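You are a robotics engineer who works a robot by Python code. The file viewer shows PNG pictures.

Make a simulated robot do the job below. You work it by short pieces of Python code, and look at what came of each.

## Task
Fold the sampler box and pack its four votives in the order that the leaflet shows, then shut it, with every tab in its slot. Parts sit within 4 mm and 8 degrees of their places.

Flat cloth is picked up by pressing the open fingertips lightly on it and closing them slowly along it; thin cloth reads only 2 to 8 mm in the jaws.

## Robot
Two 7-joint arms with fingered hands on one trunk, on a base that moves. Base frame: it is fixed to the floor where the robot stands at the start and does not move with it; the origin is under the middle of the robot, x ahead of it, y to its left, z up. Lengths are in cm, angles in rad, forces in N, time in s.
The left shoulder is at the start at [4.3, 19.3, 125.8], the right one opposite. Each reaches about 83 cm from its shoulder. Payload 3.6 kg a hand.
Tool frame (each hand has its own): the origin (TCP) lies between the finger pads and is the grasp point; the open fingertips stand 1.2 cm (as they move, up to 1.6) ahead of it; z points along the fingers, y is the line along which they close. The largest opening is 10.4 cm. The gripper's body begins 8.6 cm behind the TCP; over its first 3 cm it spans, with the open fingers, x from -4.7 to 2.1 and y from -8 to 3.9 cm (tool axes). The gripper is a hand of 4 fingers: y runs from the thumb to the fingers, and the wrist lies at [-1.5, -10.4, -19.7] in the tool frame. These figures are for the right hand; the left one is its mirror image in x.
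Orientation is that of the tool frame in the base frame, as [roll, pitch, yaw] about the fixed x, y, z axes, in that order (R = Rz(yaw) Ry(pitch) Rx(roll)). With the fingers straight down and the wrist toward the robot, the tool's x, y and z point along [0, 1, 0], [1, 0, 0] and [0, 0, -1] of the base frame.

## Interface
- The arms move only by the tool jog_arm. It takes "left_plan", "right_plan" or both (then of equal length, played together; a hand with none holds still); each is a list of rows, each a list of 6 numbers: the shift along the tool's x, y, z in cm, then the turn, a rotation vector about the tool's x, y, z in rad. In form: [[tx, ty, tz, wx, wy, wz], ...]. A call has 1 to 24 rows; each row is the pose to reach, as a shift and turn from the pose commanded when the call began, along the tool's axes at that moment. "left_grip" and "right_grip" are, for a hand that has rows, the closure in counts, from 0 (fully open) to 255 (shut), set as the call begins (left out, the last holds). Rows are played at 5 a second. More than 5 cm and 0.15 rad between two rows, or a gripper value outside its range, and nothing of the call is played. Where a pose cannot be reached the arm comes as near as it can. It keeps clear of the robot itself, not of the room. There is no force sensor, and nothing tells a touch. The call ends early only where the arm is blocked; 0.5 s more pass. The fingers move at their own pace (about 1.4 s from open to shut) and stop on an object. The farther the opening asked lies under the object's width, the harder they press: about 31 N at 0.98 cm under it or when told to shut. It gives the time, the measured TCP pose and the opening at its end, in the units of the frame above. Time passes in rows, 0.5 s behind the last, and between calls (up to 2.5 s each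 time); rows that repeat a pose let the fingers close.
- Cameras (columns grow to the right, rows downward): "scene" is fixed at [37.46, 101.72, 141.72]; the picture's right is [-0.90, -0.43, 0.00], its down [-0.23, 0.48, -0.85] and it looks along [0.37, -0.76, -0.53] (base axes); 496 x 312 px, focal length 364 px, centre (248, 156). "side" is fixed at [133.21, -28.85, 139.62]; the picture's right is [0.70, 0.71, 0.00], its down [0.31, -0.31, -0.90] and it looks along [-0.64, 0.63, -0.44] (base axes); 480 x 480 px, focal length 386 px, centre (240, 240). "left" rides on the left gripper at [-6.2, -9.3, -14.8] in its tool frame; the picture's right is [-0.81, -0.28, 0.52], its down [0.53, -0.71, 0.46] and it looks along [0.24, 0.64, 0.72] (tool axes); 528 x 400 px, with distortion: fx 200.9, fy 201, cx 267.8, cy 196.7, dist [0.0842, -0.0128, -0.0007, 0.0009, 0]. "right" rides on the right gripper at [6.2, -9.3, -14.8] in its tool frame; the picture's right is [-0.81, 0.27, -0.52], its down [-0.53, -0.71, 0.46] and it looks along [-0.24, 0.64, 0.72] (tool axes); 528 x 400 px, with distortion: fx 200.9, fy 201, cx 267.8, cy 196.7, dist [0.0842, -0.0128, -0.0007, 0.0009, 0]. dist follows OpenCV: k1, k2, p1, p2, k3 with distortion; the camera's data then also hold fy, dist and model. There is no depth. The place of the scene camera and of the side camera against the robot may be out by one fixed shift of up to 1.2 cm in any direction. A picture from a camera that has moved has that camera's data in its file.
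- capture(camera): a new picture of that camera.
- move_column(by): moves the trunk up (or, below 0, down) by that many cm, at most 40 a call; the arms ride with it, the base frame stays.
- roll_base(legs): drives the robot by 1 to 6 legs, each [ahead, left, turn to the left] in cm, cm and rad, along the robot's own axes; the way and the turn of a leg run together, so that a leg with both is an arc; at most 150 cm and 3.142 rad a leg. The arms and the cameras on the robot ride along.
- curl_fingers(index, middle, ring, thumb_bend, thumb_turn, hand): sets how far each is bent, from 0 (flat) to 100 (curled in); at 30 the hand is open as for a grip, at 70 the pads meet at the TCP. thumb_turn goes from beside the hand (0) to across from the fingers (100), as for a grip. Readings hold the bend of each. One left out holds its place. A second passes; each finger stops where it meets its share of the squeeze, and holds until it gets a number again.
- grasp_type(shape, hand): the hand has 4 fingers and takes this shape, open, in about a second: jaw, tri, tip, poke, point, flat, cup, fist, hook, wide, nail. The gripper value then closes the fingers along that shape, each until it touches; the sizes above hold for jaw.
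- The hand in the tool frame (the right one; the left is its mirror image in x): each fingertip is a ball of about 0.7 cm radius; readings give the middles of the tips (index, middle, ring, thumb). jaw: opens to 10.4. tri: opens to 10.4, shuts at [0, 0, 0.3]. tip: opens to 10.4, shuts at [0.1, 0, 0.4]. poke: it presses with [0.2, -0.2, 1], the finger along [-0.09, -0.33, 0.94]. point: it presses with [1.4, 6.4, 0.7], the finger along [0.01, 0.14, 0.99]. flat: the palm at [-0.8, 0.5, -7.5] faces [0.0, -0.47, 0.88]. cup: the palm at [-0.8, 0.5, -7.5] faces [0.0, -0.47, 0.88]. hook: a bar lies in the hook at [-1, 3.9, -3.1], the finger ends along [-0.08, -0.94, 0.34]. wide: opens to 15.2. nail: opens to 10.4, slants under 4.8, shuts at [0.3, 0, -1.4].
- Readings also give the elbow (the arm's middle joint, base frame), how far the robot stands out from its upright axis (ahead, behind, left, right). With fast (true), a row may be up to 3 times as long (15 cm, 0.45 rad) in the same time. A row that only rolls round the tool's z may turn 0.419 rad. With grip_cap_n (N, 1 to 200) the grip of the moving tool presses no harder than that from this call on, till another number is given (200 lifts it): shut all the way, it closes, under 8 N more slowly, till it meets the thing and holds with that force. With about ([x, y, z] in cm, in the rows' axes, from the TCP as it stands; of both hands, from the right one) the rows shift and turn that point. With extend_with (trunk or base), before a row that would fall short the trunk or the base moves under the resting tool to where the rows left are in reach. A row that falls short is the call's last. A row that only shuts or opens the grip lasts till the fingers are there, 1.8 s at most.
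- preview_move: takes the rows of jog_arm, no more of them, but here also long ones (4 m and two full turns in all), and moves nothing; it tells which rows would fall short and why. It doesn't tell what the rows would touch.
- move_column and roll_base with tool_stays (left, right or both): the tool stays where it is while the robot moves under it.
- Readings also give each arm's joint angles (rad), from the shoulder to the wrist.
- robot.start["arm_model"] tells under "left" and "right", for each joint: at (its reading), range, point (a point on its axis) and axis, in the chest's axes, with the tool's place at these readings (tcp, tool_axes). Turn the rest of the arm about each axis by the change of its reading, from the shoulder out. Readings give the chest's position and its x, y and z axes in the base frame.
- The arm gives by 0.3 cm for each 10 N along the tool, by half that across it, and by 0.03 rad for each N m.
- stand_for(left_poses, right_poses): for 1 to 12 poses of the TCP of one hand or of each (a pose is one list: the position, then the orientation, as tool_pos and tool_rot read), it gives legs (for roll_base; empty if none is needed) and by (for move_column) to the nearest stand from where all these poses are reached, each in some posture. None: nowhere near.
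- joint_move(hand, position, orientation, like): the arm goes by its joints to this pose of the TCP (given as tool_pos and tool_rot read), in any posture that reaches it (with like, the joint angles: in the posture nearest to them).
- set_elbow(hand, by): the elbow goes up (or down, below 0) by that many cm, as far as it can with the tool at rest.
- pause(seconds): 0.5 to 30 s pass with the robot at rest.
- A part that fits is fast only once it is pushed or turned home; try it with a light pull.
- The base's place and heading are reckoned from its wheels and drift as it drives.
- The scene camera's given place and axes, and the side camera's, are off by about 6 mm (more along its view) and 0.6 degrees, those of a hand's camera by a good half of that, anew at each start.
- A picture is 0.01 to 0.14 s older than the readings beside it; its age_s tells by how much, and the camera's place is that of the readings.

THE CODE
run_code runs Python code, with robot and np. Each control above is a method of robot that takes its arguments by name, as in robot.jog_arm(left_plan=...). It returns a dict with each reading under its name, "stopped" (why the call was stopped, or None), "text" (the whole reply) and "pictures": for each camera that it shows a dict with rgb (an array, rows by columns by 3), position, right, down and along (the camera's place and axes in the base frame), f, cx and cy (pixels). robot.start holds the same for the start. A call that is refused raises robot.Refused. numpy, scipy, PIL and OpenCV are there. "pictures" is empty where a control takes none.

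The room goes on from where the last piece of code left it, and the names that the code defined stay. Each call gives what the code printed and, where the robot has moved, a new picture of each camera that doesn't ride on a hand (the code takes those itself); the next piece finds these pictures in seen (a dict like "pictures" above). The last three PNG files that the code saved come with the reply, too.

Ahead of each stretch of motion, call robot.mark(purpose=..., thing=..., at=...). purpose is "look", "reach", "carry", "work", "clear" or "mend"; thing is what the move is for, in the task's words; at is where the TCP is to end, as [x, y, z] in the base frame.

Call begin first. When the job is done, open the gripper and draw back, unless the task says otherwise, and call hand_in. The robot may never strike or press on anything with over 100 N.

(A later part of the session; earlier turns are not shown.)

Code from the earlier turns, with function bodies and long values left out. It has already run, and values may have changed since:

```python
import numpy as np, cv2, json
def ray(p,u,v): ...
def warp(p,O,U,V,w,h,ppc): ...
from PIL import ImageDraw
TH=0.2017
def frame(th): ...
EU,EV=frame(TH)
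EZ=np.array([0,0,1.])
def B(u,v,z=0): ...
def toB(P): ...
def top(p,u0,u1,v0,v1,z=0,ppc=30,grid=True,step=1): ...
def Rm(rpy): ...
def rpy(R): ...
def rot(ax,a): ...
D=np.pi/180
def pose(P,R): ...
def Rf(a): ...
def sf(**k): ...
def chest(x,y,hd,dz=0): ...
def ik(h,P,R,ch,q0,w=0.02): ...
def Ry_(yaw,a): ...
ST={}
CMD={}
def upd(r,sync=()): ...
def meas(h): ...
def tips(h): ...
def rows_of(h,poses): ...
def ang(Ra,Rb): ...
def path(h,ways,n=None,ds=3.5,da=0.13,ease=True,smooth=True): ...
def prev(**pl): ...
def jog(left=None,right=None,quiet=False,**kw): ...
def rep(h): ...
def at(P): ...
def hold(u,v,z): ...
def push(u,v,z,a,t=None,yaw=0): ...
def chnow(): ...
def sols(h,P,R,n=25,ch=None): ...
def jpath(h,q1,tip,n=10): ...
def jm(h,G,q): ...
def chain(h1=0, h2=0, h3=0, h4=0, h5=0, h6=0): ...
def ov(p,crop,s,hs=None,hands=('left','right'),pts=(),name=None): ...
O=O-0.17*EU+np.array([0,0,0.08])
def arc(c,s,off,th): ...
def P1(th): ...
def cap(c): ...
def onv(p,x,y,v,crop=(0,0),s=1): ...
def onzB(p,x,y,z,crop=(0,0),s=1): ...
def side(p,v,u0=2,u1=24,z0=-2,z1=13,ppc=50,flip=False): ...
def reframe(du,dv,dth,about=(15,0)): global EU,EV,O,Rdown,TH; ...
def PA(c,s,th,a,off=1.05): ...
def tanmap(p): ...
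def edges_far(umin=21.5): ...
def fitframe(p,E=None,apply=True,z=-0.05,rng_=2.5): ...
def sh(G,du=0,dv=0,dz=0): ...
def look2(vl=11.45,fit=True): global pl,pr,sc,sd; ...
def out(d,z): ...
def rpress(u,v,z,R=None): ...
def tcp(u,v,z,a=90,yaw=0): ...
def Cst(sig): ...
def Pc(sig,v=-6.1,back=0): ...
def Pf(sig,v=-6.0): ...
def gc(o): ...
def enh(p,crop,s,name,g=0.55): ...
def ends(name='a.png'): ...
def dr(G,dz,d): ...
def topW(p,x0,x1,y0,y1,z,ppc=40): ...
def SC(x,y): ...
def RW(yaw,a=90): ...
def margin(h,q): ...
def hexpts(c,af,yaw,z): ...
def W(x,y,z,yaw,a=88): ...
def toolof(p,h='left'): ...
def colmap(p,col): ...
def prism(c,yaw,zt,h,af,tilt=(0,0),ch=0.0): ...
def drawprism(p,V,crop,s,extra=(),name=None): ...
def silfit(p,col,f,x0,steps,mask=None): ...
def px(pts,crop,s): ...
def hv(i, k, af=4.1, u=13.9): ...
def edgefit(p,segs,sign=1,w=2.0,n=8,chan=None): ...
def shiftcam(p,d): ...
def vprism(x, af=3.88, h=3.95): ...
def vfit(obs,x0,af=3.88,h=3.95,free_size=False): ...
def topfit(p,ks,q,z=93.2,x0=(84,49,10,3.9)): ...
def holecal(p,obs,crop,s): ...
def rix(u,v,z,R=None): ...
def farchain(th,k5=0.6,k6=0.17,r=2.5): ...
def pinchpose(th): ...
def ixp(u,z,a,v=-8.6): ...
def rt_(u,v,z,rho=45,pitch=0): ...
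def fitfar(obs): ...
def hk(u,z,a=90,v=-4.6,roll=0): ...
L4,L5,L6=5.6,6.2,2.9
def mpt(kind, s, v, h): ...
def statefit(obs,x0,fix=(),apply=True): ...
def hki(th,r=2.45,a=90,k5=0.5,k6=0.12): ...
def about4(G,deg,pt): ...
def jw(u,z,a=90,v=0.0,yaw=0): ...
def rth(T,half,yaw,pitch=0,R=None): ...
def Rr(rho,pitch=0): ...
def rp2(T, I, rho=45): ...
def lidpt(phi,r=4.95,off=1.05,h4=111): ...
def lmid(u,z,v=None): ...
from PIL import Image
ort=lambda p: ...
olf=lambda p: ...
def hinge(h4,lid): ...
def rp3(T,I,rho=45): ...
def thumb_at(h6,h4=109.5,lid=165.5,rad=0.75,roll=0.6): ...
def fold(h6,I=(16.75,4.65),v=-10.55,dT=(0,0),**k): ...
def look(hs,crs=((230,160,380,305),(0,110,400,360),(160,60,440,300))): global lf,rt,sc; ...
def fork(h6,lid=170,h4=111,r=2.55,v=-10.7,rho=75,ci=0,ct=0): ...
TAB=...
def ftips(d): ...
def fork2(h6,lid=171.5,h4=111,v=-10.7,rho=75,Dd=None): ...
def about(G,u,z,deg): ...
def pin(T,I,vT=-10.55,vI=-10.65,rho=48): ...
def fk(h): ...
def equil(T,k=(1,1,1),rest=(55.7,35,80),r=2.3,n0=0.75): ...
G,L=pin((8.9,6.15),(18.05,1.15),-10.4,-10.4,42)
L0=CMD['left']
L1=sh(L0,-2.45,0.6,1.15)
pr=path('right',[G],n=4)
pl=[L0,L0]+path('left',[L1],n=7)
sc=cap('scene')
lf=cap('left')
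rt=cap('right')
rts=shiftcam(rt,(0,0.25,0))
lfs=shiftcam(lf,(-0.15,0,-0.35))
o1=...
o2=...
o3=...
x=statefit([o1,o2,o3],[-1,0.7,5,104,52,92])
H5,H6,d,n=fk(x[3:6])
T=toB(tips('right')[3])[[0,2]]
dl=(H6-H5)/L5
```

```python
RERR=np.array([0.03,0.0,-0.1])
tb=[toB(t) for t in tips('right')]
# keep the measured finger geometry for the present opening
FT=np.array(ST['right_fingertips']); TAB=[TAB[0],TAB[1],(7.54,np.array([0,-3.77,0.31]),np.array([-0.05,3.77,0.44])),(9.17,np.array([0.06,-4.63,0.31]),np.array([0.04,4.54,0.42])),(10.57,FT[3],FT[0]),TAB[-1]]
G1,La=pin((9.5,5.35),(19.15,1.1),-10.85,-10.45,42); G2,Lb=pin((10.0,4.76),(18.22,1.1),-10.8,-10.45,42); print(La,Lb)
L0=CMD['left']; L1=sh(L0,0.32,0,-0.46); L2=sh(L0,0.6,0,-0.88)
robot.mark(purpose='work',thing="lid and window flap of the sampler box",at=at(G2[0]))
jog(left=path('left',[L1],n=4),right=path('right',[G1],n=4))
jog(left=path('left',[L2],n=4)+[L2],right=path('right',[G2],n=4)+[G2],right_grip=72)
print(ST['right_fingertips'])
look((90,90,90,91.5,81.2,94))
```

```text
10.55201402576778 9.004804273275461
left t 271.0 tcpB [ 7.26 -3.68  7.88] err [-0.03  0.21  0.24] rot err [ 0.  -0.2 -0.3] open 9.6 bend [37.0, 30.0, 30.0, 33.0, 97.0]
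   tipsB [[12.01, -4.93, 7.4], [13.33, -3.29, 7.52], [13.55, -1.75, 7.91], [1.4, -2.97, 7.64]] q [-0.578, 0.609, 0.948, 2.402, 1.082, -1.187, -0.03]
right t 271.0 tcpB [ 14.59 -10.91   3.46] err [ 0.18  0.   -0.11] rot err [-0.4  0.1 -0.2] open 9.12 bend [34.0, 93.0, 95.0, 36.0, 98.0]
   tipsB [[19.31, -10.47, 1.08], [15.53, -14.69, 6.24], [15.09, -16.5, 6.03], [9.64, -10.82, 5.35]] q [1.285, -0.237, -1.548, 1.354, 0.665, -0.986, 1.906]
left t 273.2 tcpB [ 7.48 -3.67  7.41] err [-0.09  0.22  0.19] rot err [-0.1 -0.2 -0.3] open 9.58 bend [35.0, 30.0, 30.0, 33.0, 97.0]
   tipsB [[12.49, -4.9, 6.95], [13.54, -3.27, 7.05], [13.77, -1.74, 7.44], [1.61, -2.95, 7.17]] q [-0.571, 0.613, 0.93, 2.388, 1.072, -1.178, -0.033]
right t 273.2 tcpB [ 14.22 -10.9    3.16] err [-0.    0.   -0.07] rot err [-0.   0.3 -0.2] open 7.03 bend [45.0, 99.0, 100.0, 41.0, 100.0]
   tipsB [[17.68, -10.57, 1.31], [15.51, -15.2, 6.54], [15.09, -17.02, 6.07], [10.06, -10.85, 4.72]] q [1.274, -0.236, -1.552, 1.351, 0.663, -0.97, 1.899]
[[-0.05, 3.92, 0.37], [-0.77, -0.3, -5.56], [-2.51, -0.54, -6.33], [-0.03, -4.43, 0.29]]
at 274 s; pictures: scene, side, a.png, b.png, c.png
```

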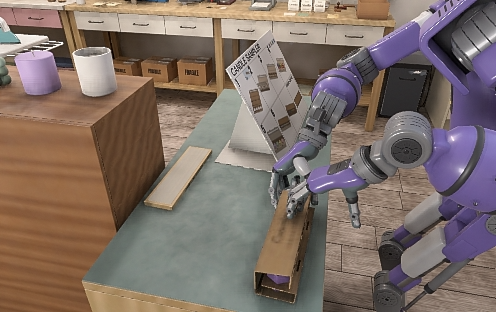

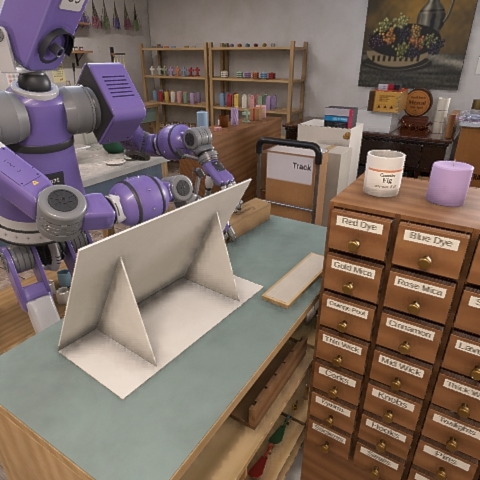

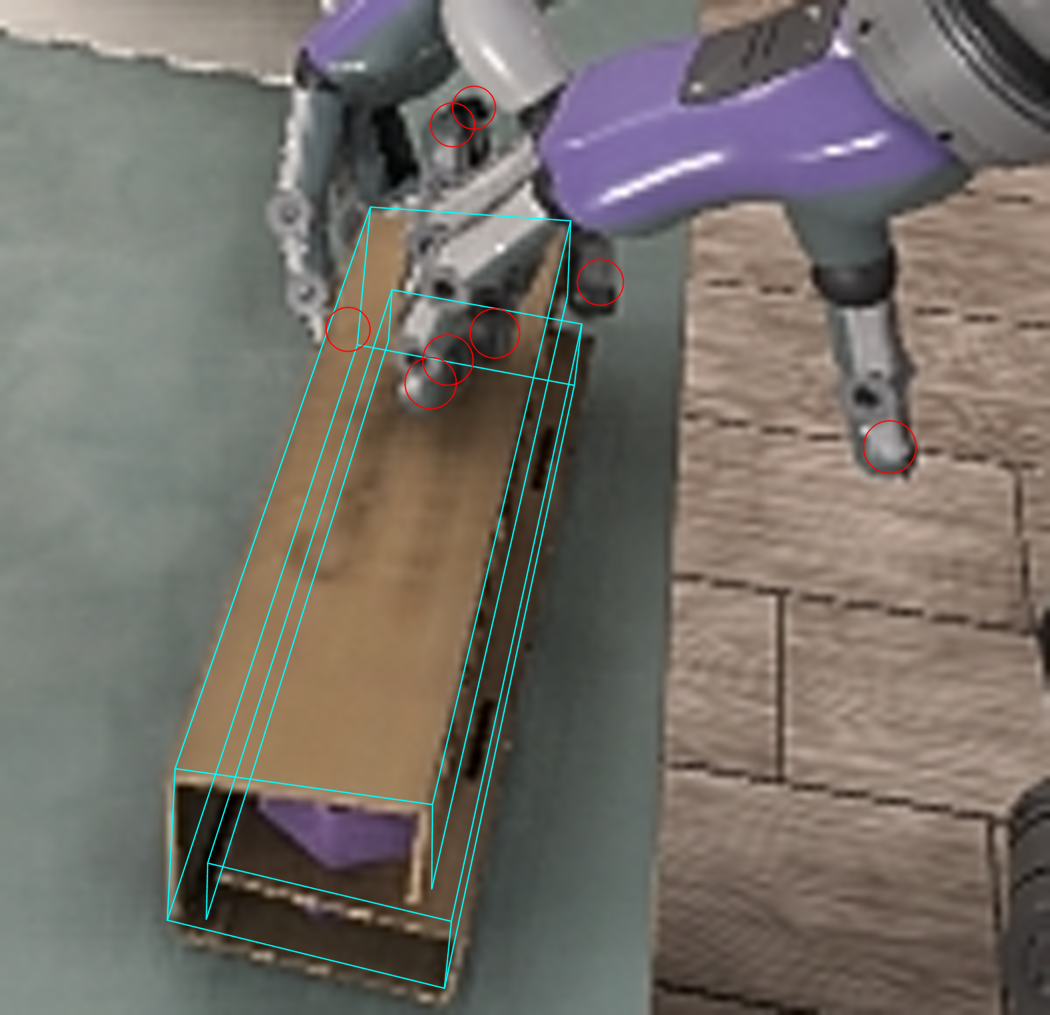

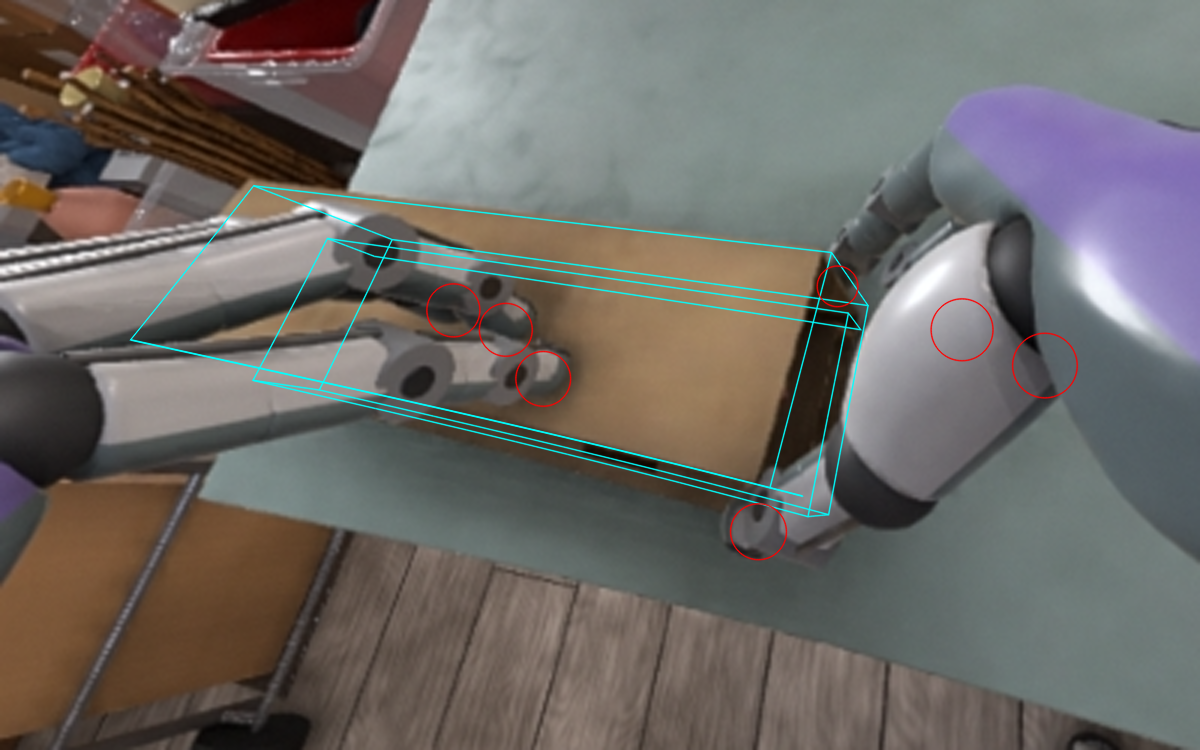

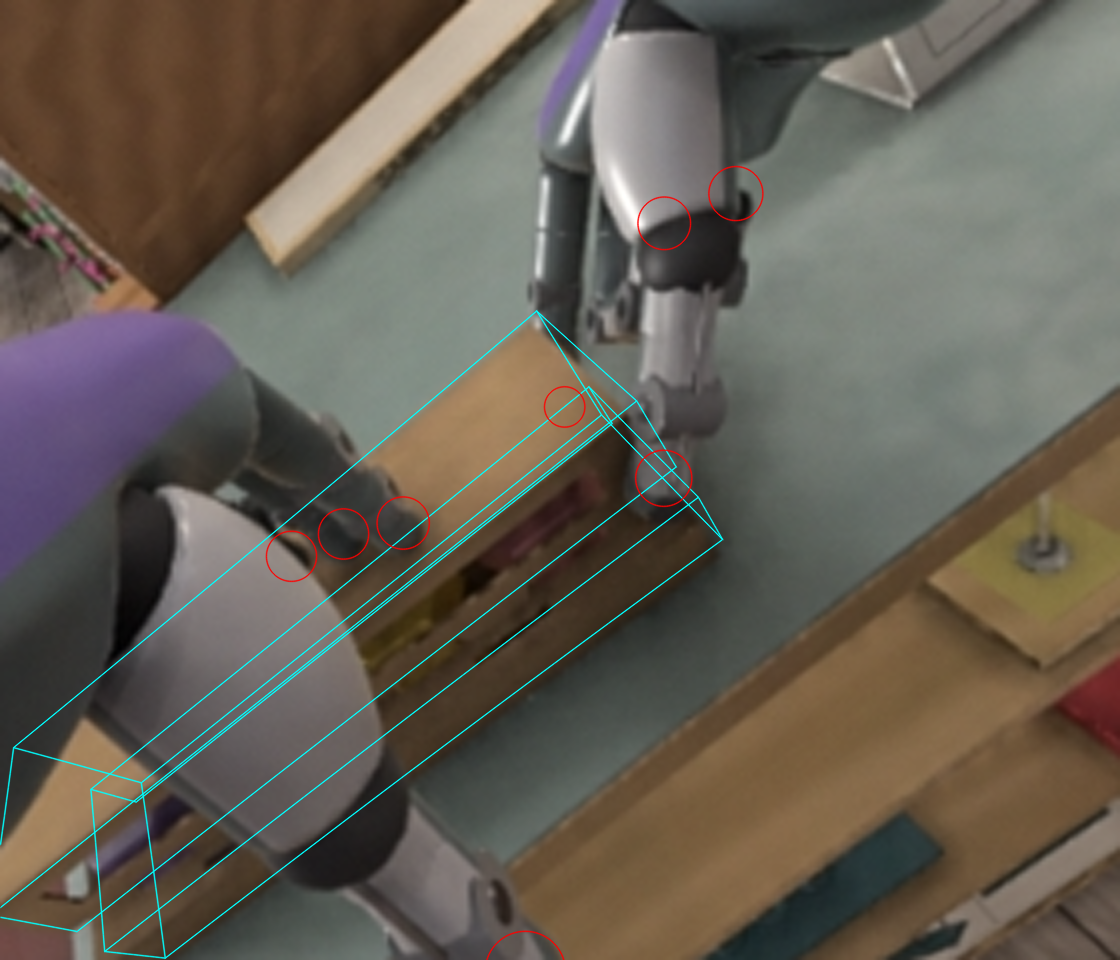

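```python
r=upd(robot.pause(seconds=0.5)); rep('right'); print(ST['right_fingertips']); rep('left')
sc=cap('scene'); lf=cap('left'); rt=cap('right')
enh(sc,(245,205,325,310),10,'a.png',0.55)
enh(rt,(100,170,320,310),5,'b.png',0.45)
enh(lf,(160,125,360,310),5.5,'c.png',0.42)
```

```text
right t 276.1 tcpB [ 14.22 -10.94   3.16] err [-0.   -0.04 -0.07] rot err [-0.   0.3 -0.2] open 7.44 bend [41.0, 93.0, 95.0, 41.0, 99.0]
   tipsB [[18.12, -10.59, 1.15], [15.12, -14.75, 5.98], [14.78, -16.55, 5.66], [10.02, -10.82, 4.8]] q [1.274, -0.234, -1.552, 1.351, 0.663, -0.97, 1.897]
[[-0.02, 4.39, 0.35], [-0.85, -0.42, -4.73], [-2.47, -0.65, -5.62], [0.06, -4.5, 0.3]]
left t 276.1 tcpB [ 7.47 -3.67  7.4 ] err [-0.1   0.23  0.18] rot err [ 0.  -0.2 -0.3] open 9.56 bend [36.0, 30.0, 30.0, 33.0, 97.0]
   tipsB [[12.46, -4.99, 7.08], [13.53, -3.27, 7.04], [13.76, -1.74, 7.43], [1.6, -2.95, 7.16]] q [-0.571, 0.613, 0.93, 2.388, 1.072, -1.178, -0.035]
at 276 s; pictures: scene, side, a.png, b.png, c.png
```

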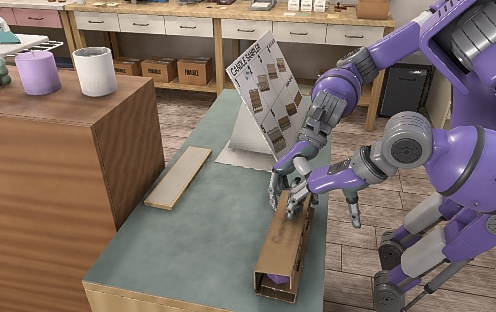

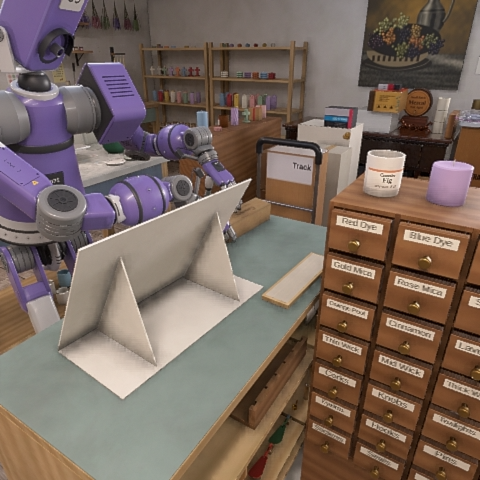

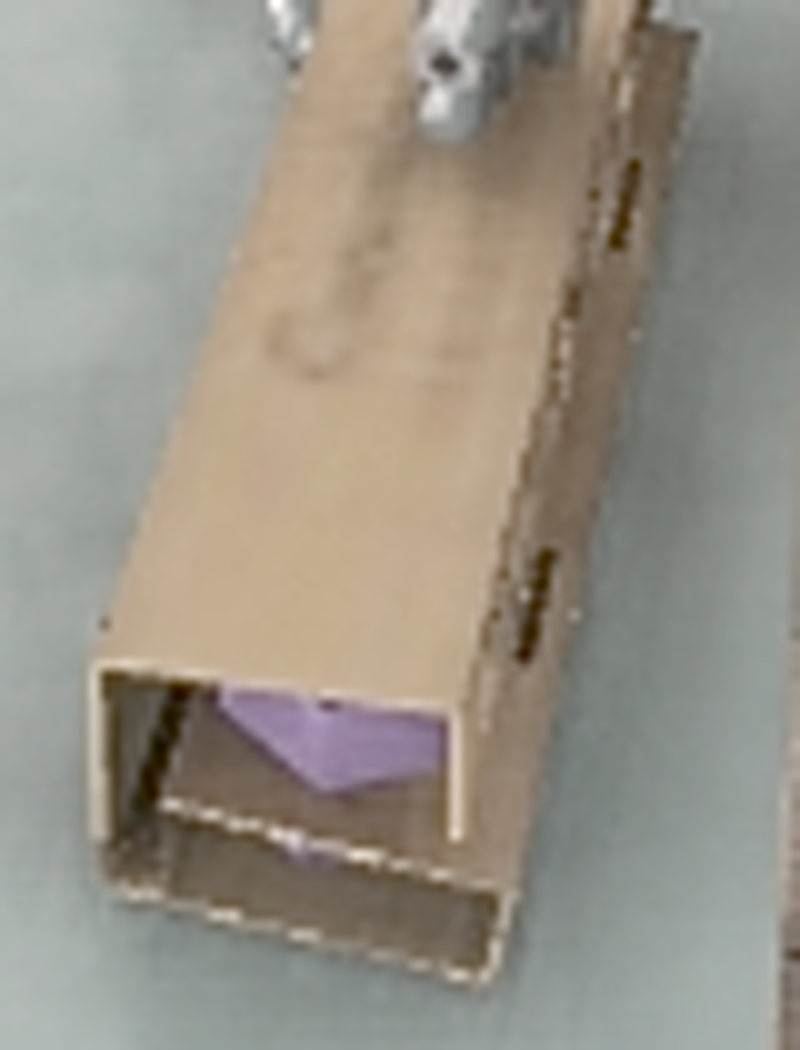

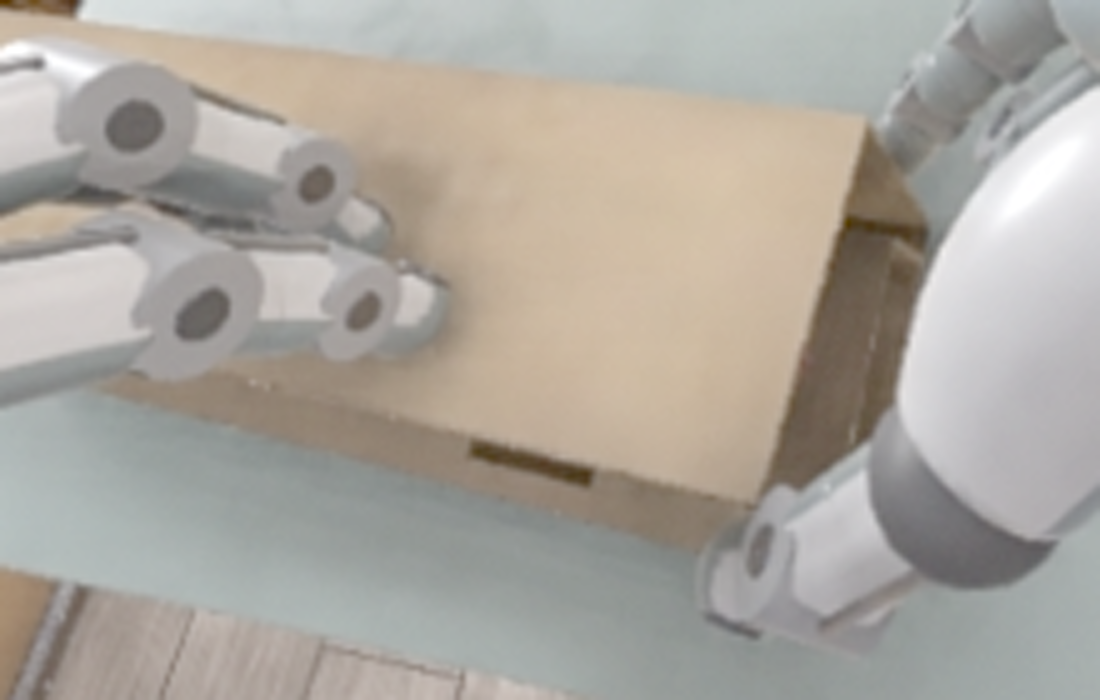

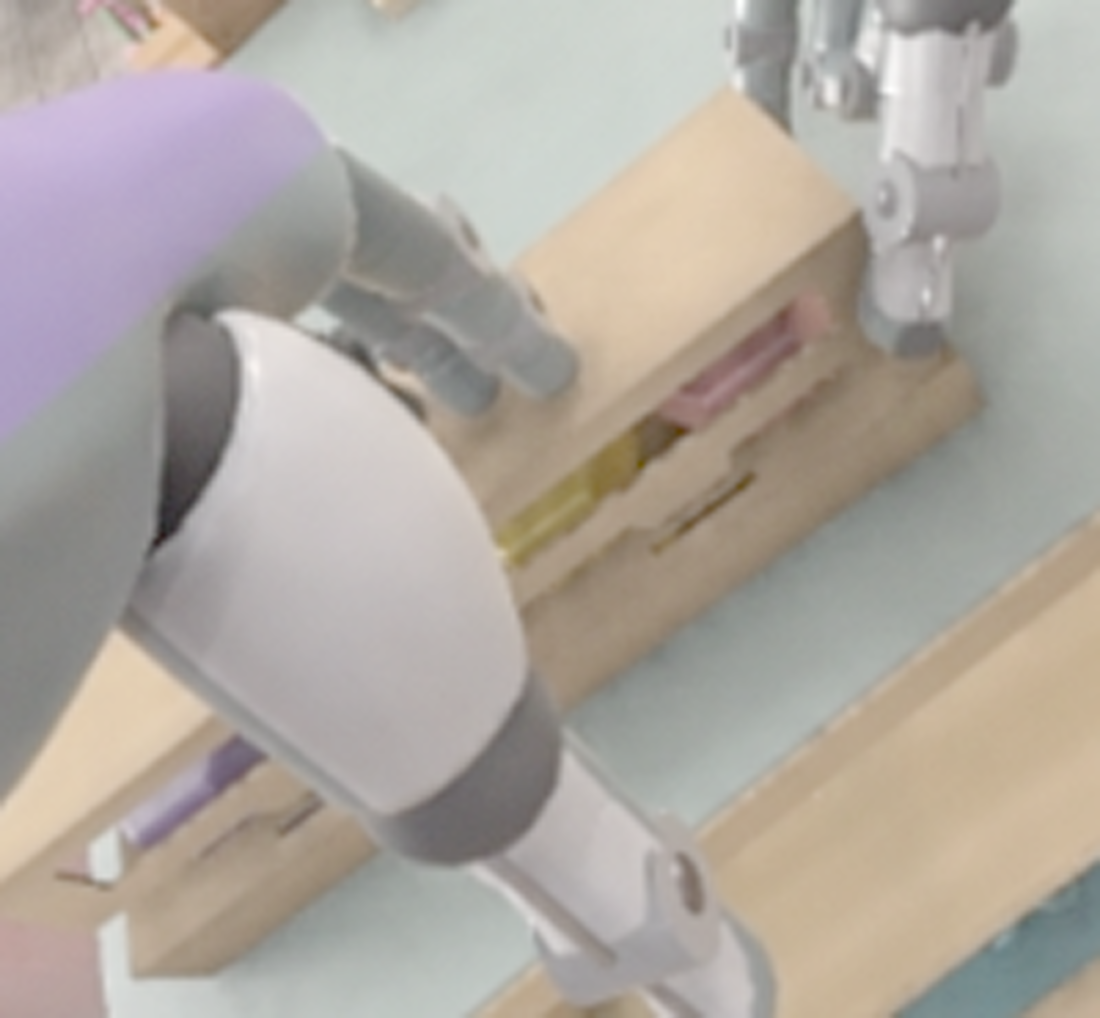

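```python
rts=shiftcam(rt,(0,0.25,0)); lfs=shiftcam(lf,(-0.15,0,-0.35))
o1=(rts,(100,170),5,[((4,5.7,-11.45),(865,117)),((5,6.3,-11.45),(757,503))])
o2=(lfs,(160,125),5.5,[((4,5.7,-11.45),(731,85)),(('t',(10.3,-0.1),-11.45),(987,400)),(('t',(10.3,-0.1),11.45),(214,975)),(('t',(10.3,2.47),11.45),(133,977)),((6,0.4,9.9),(57,876)),((6,2.05,9.9),(110,886)),((6,2.9,11.45),(100,925))])
o3=(sc,(245,205),10,[(('t',(10.35,0),11.45),(488,978)),(('t',(10.35,2.47),11.45),(510,893)),(('t',(17.5,0),11.45),(108,888)),((4,5.6,11.45),(96,664)),((5,6.2,11.45),(457,705)),((6,2.9,11.45),(457,838)),(('t',(10.28,2.47),-11.45),(700,35))])
x=statefit([o1,o2,o3],[-0.3,0.3,0,88,87,96])
H5,H6,d,n=fk(x[3:6]); print(H5,H6,H6+2.9*d,H6+3.5*d)
def bz(p,crop,s,X,Y,z):
    q=px([(X,Y)],crop,s)[0]; o,dd=ray(p,*q); t=(O[2]+z-o[2])/dd[2]; return np.round(toB(o+t*dd),2)
rts=shiftcam(rt,(0,0.25,0)); lfs=shiftcam(lf,(-0.15,0,-0.35))
for P in[(523,661),(547,549),(617,248),(637,160),(700,35),(510,893)]: print('sc',bz(sc,(245,205),10,*P,2.47))
for P in[(472,450),(593,478),(700,552)]: print('rt',bz(rts,(100,170),5,*P,2.47))
for P in[(655,550),(752,478),(280,833)]: print('lf slot',bz(lfs,(160,125),5.5,*P,2.47))
for z in(2.5,2.7,2.9):
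    for P in[(655,530),(730,472)]: print('lf tab',z,bz(lfs,(160,125),5.5,*P,z))
# left end profile in the scene picture
def bv(p,crop,s,X,Y,v):
    q=px([(X,Y)],crop,s)[0]; o,dd=ray(p,*q); t=(v-toB(o)[1])/(dd@EV); return np.round(toB(o+t*dd),2)
for P in[(488,978),(510,893),(108,888),(96,664),(457,705),(457,838),(165,803)]: print('prof',bv(sc,(245,205),10,*P,11.45))
rep('right'); rep('left')
```

```text
[-0.14  0.35  0.17 89.9  83.75 94.42] [-0.8 -0.7  0.2  1.7 -1.9 -2.1  0.3  0.4  1.2  1.   0.1 -0.8 -1.5 -1.2
  1.  -0.7 -0.6  0.5  1.2  0.5 -0.  -0.5 -1.6 -0.5 -0.1  0.   0.8  1.5
  0.2  0.2 -0.7 -0.9]
[17.51  5.6 ] [11.35  6.29] [11.25  3.39] [11.23  2.79]
sc [10.93  6.7   2.47]
sc [10.94  4.03  2.47]
sc [10.86 -4.15  2.47]
sc [10.84 -6.86  2.47]
sc [ 10.1  -11.2    2.47]
sc [10.33 11.53  2.47]
rt [10.86 -4.02  2.47]
rt [10.89 -6.73  2.47]
rt [10.14 -9.18  2.47]
lf slot [10.69 -4.03  2.47]
lf slot [10.65 -6.62  2.47]
lf slot [10.84  6.85  2.47]
lf tab 2.5 [11.08 -4.26  2.5 ]
lf tab 2.5 [11.09 -6.31  2.5 ]
lf tab 2.7 [10.94 -4.31  2.7 ]
lf tab 2.7 [10.95 -6.34  2.7 ]
lf tab 2.9 [10.8  -4.35  2.9 ]
lf tab 2.9 [10.81 -6.36  2.9 ]
prof [10.55 11.45  0.05]
prof [10.33 11.45  2.36]
prof [17.21 11.45 -0.02]
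prof [17.48 11.45  5.62]
prof [11.49 11.45  6.61]
prof [11.29 11.45  3.42]
prof [16.24 11.45  2.56]
right t 276.1 tcpB [ 14.32 -11.29   3.16] err [-0.   -0.04 -0.07] rot err [-0.   0.3 -0.2] open 7.44 bend [41.0, 93.0, 95.0, 41.0, 99.0]
   tipsB [[18.23, -10.96, 1.15], [15.21, -15.11, 5.98], [14.87, -16.91, 5.66], [10.13, -11.17, 4.8]] q [1.274, -0.234, -1.552, 1.351, 0.663, -0.97, 1.897]
left t 276.1 tcpB [ 7.59 -4.    7.4 ] err [-0.1   0.23  0.18] rot err [ 0.  -0.2 -0.3] open 9.56 bend [36.0, 30.0, 30.0, 33.0, 97.0]
   tipsB [[12.59, -5.35, 7.08], [13.66, -3.63, 7.04], [13.89, -2.09, 7.43], [1.73, -3.27, 7.16]] q [-0.571, 0.613, 0.93, 2.388, 1.072, -1.178, -0.035]
at 276 s; pictures: none, as the robot has not moved
```

```python
def both(du,dz,dut=None,n=3):
    L0=CMD['left']; R0=CMD['right']
    L1=sh(L0,du,0,dz*0.8)
    R1=sh(R0,du if dut is None else dut,0,dz)
    T=toB(tips('right')[3]); R1=about(R1,T[0]+du,T[2]+dz,-dz/8.2/D*0.8)
    return L1,R1
L1,R1=both(-0.28,-0.25)
robot.mark(purpose='work',thing="tabs of the window flap, into their slots",at=at(L1[0]))
jog(left=path('left',[L1],n=3),right=path('right',[R1],n=3))
def look2():
    global sc,lf,rt
    sc=cap('scene'); lf=cap('left'); rt=cap('right')
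    enh(sc,(245,205,325,310),10,'a.png',0.55)
    enh(rt,(100,170,320,310),5,'b.png',0.45)
    enh(lf,(160,125,360,310),5.5,'c.png',0.42)
look2()
```

```text
left t 277.6 tcpB [ 7.4  -4.02  7.28] err [-0.02  0.21  0.26] rot err [ 0.  -0.2 -0.3] open 9.61 bend [37.0, 30.0, 30.0, 33.0, 97.0]
   tipsB [[12.2, -5.07, 6.79], [13.46, -3.64, 6.92], [13.69, -2.11, 7.31], [1.46, -3.17, 7.1]] q [-0.576, 0.602, 0.929, 2.393, 1.068, -1.175, -0.038]
right t 277.6 tcpB [ 14.03 -11.2    3.  ] err [-0.06  0.05 -0.09] rot err [ 0.   0.2 -0.1] open 7.31 bend [41.0, 93.0, 95.0, 42.0, 99.0]
   tipsB [[17.98, -10.86, 1.09], [14.84, -15.02, 5.84], [14.51, -16.82, 5.51], [9.79, -11.08, 4.53]] q [1.267, -0.227, -1.56, 1.374, 0.623, -0.974, 1.918]
at 278 s; pictures: scene, side, a.png, b.png, c.png
```

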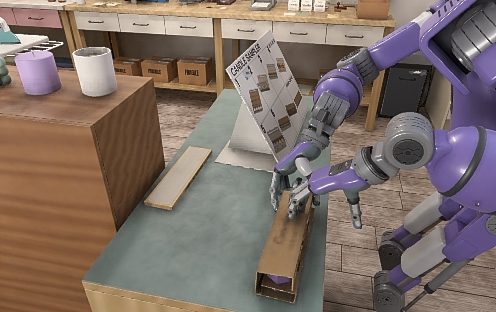

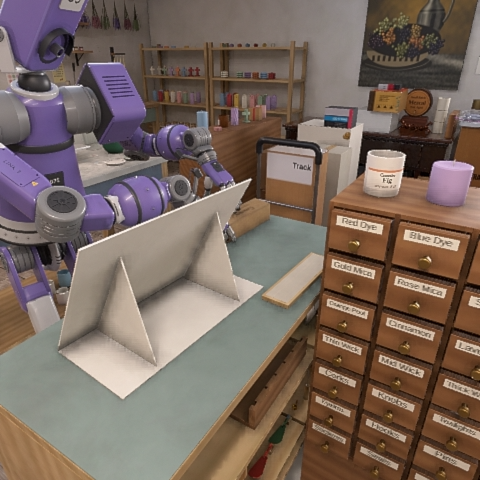

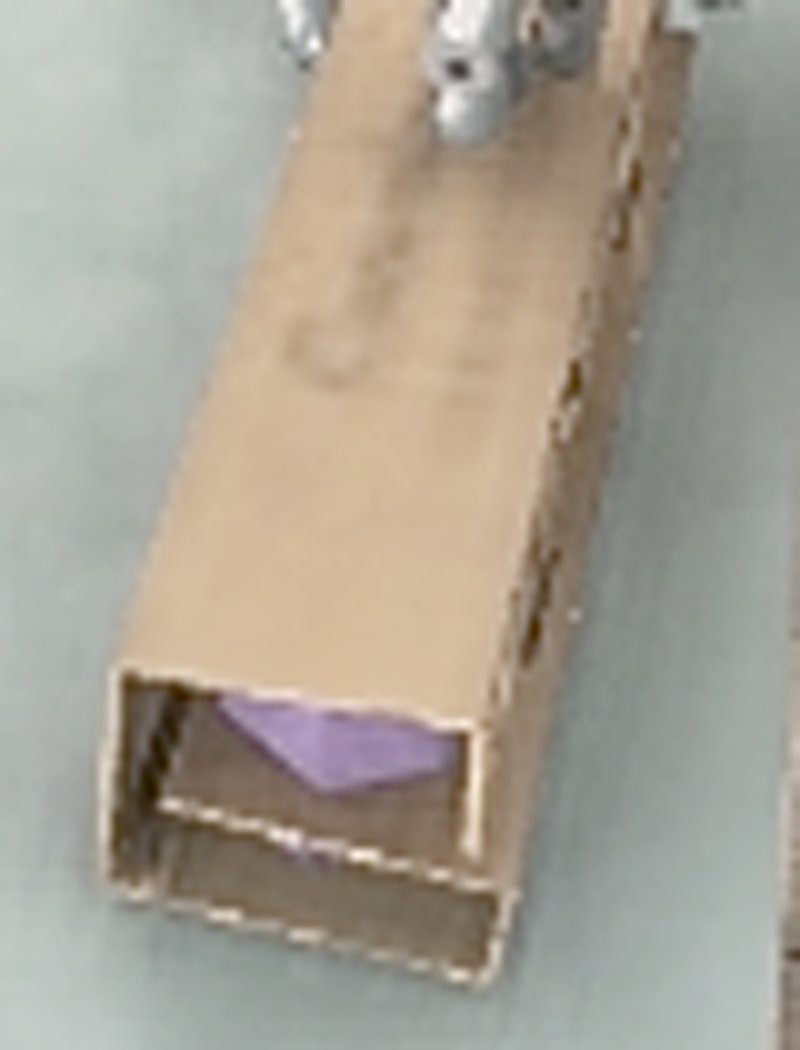

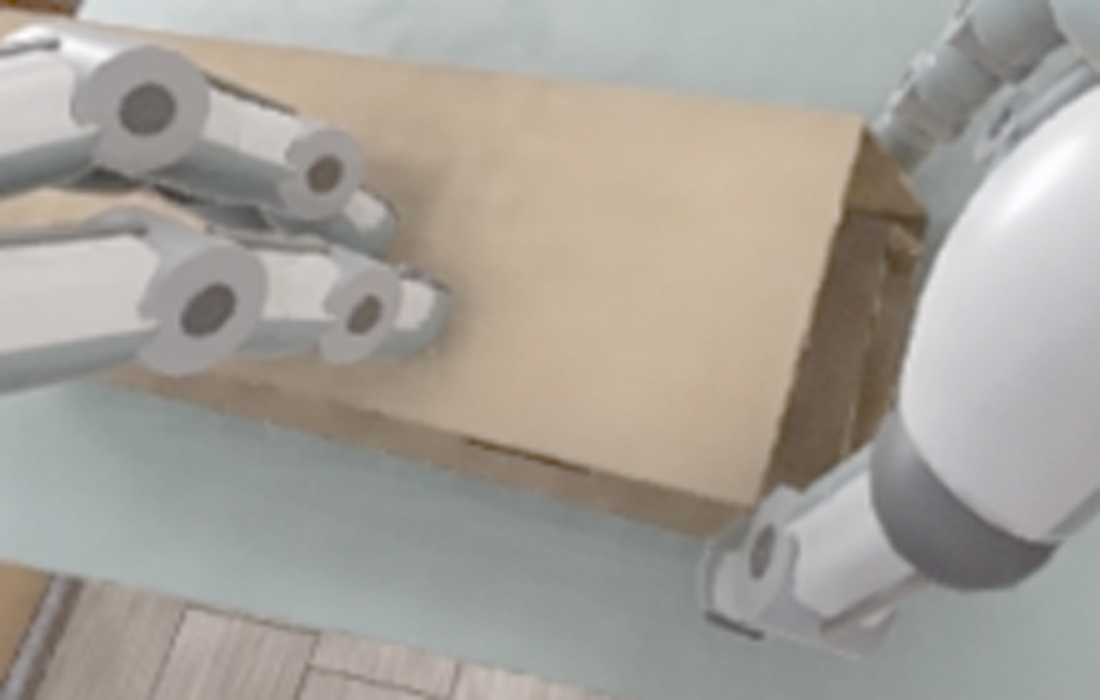

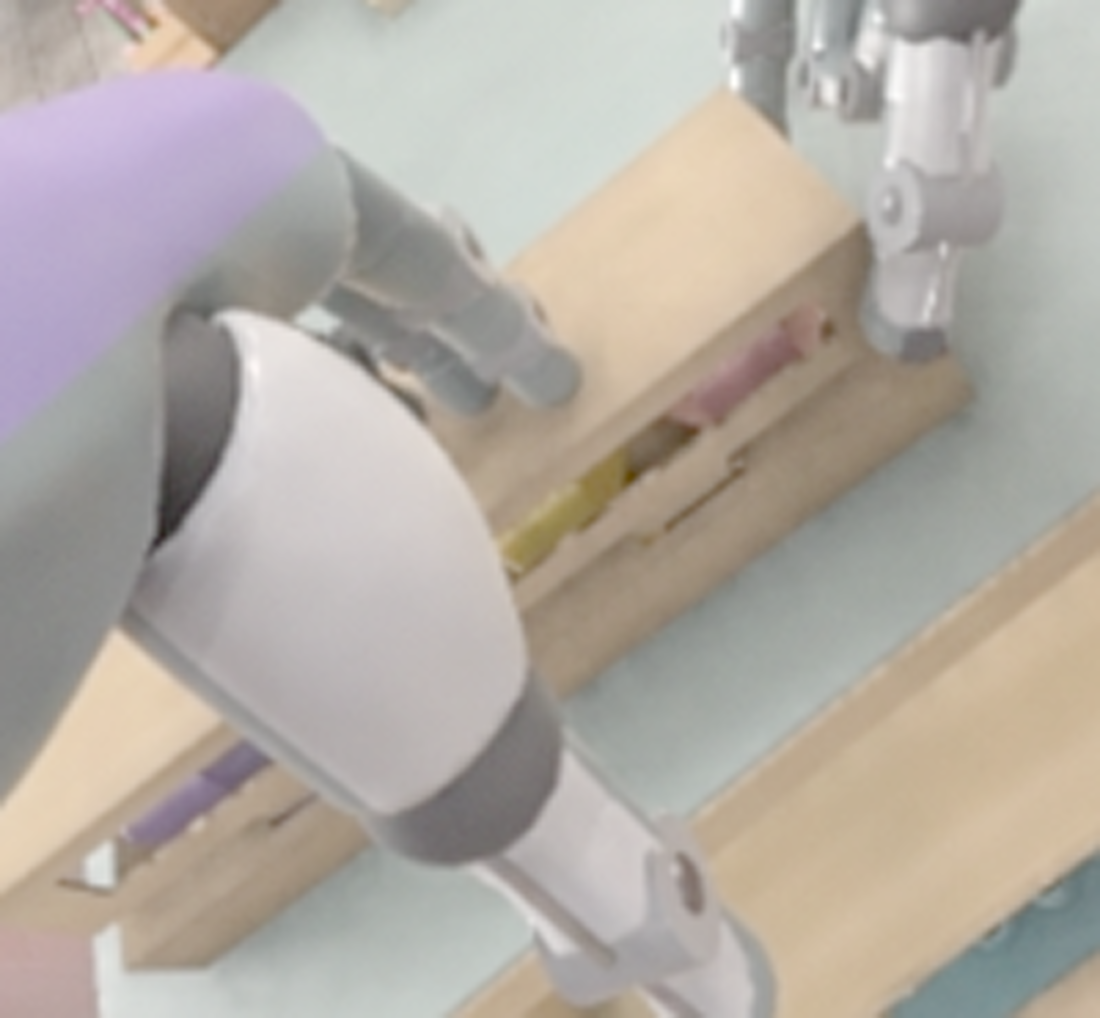

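```python
from scipy.ndimage import map_coordinates
def prof(p,name,u0=9,u1=19,z0=-1,z1=8,ppc=100):
    a=warp(p,B(u0,11.45,z1),EU,-EZ,u1-u0,z1-z0,ppc).astype(float)/255; a=((a-a.min())/(a.max()-a.min()))**0.7*255
    im=Image.fromarray(a.astype(np.uint8)); d=ImageDraw.Draw(im)
    for u in range(u0,u1+1):
        d.text(((u-u0)*ppc+2,2),str(u),fill=(255,255,0))
        for z in range(z0,z1+1):
            x,y=(u-u0)*ppc,(z1-z)*ppc; d.ellipse([x-2,y-2,x+2,y+2],fill=(0,255,255))
    for z in range(z0,z1+1): d.text((2,(z1-z)*ppc-5),str(z),fill=(255,255,0))
    im.save(name)
from PIL import ImageDraw
def avg(c,n=6):
    ps=[cap(c) for _ in range(n)]; q=dict(ps[-1]); q['rgb']=np.mean([p['rgb'].astype(float) for p in ps],0).round().astype(np.uint8); return q
sc=avg('scene',3); lf=avg('left',3)
prof(sc,'a.png')
for P in[(478,725),(472,857),(118,672),(510,893)]: print('prof',bv(sc,(245,205),10,*P,11.45))
enh(lf,(262,185,312,235),20,'b.png',0.6)
enh(lf,(170,255,225,305),18,'c.png',0.6)
```

```text
prof [11.13 11.45  6.25]
prof [11.02 11.45  3.03]
prof [17.1  11.45  5.55]
prof [10.33 11.45  2.36]
at 281 s; pictures: a.png, b.png, c.png
```

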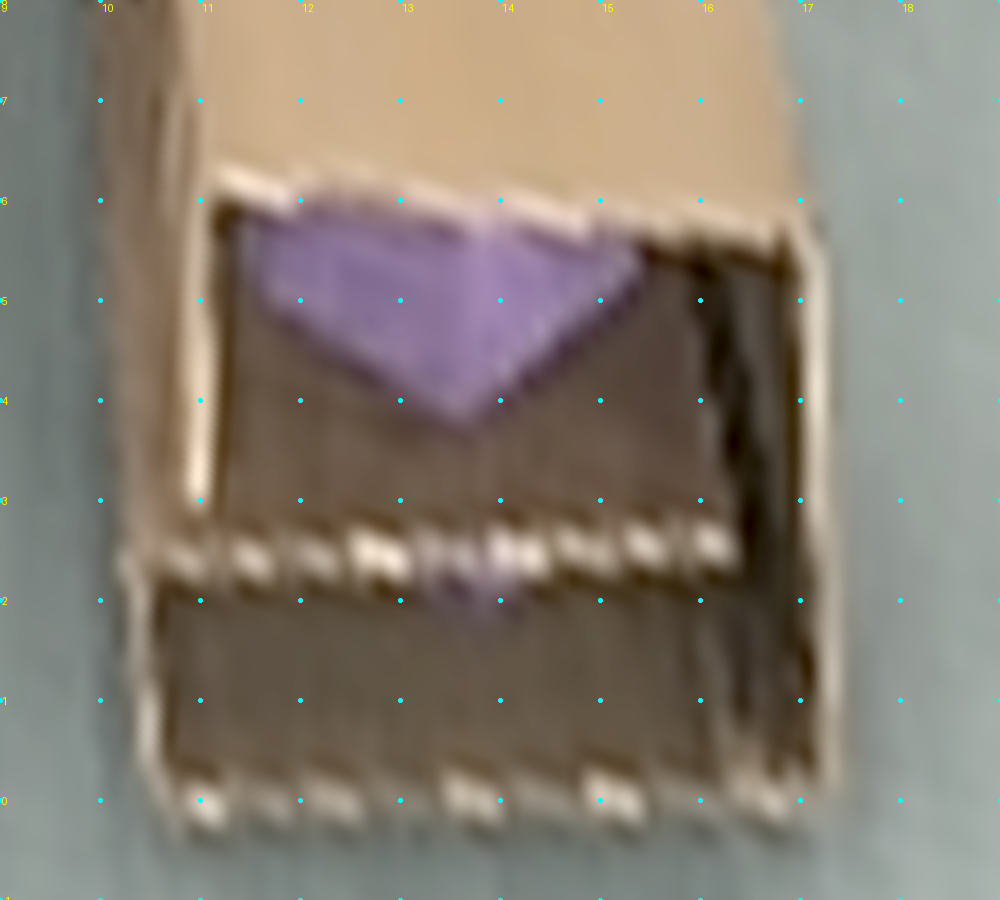

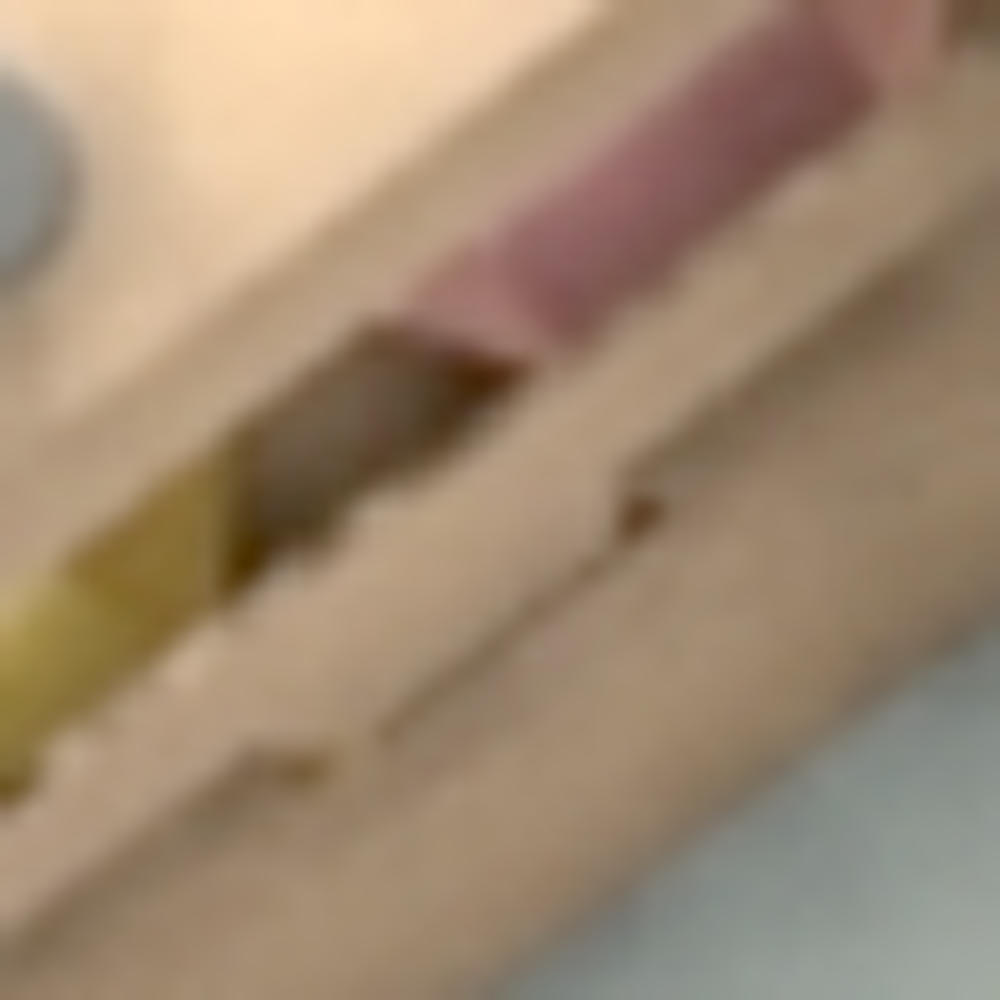

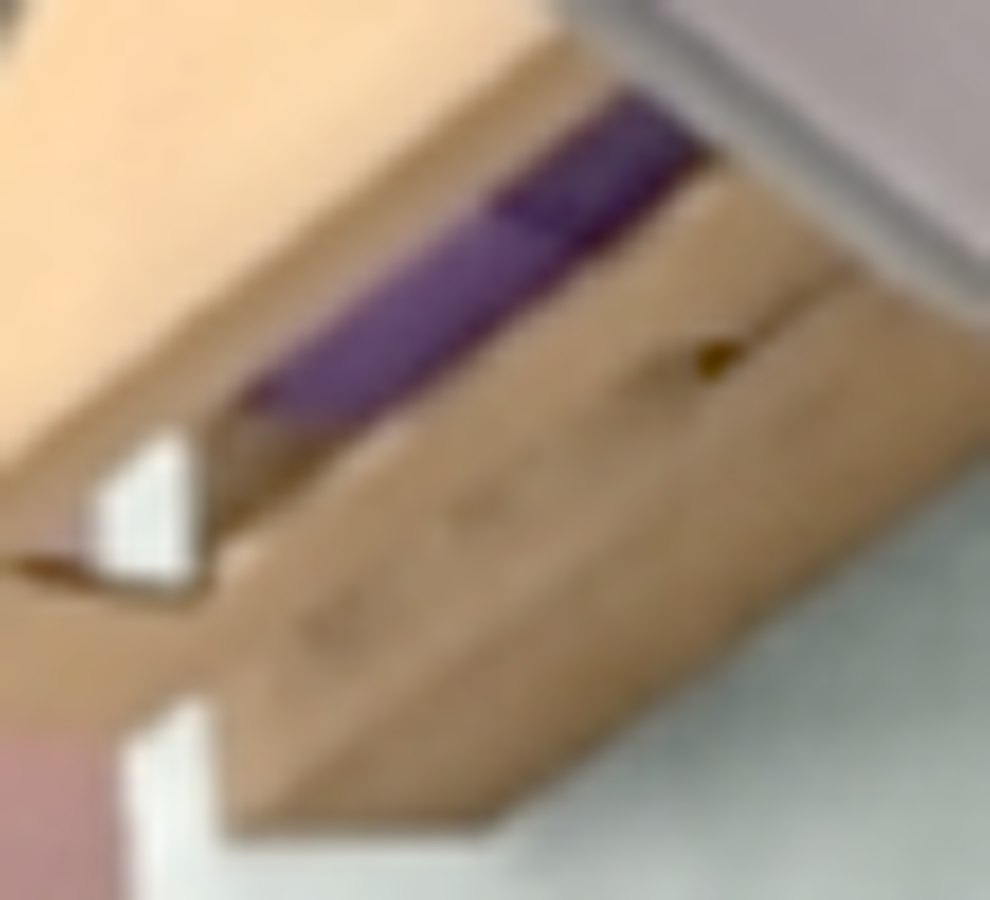

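```python
L1=sh(CMD['left'],0,0,-0.55); R1=both(0.0,-0.3)[1]
robot.mark(purpose='work',thing="tabs of the window flap, pressed home",at=at(L1[0]))
jog(left=path('left',[L1],n=4),right=path('right',[R1],n=4))
sc=avg('scene',2); lf=cap('left'); rt=cap('right')
prof(sc,'a.png'); enh(rt,(100,170,320,310),5,'b.png',0.45); enh(lf,(160,125,360,310),5.5,'c.png',0.42)
```

```text
left t 282.0 tcpB [ 7.38 -4.07  6.93] err [-0.03  0.16  0.46] rot err [ 0.  -0.7 -0.2] open 9.81 bend [31.0, 30.0, 30.0, 33.0, 97.0]
   tipsB [[12.99, -5.38, 6.68], [13.45, -3.69, 6.62], [13.67, -2.15, 7.02], [1.44, -3.22, 6.7]] q [-0.576, 0.59, 0.916, 2.388, 1.059, -1.155, -0.052]
right t 282.0 tcpB [ 13.92 -11.33   2.69] err [-0.2  -0.07 -0.22] rot err [ 0.1  0.4 -0.1] open 7.18 bend [41.0, 93.0, 95.0, 43.0, 99.0]
   tipsB [[17.93, -10.99, 0.89], [14.67, -15.15, 5.54], [14.35, -16.95, 5.21], [9.64, -11.19, 4.11]] q [1.258, -0.223, -1.573, 1.388, 0.579, -0.974, 1.934]
at 282 s; pictures: scene, side, a.png, b.png, c.png
```

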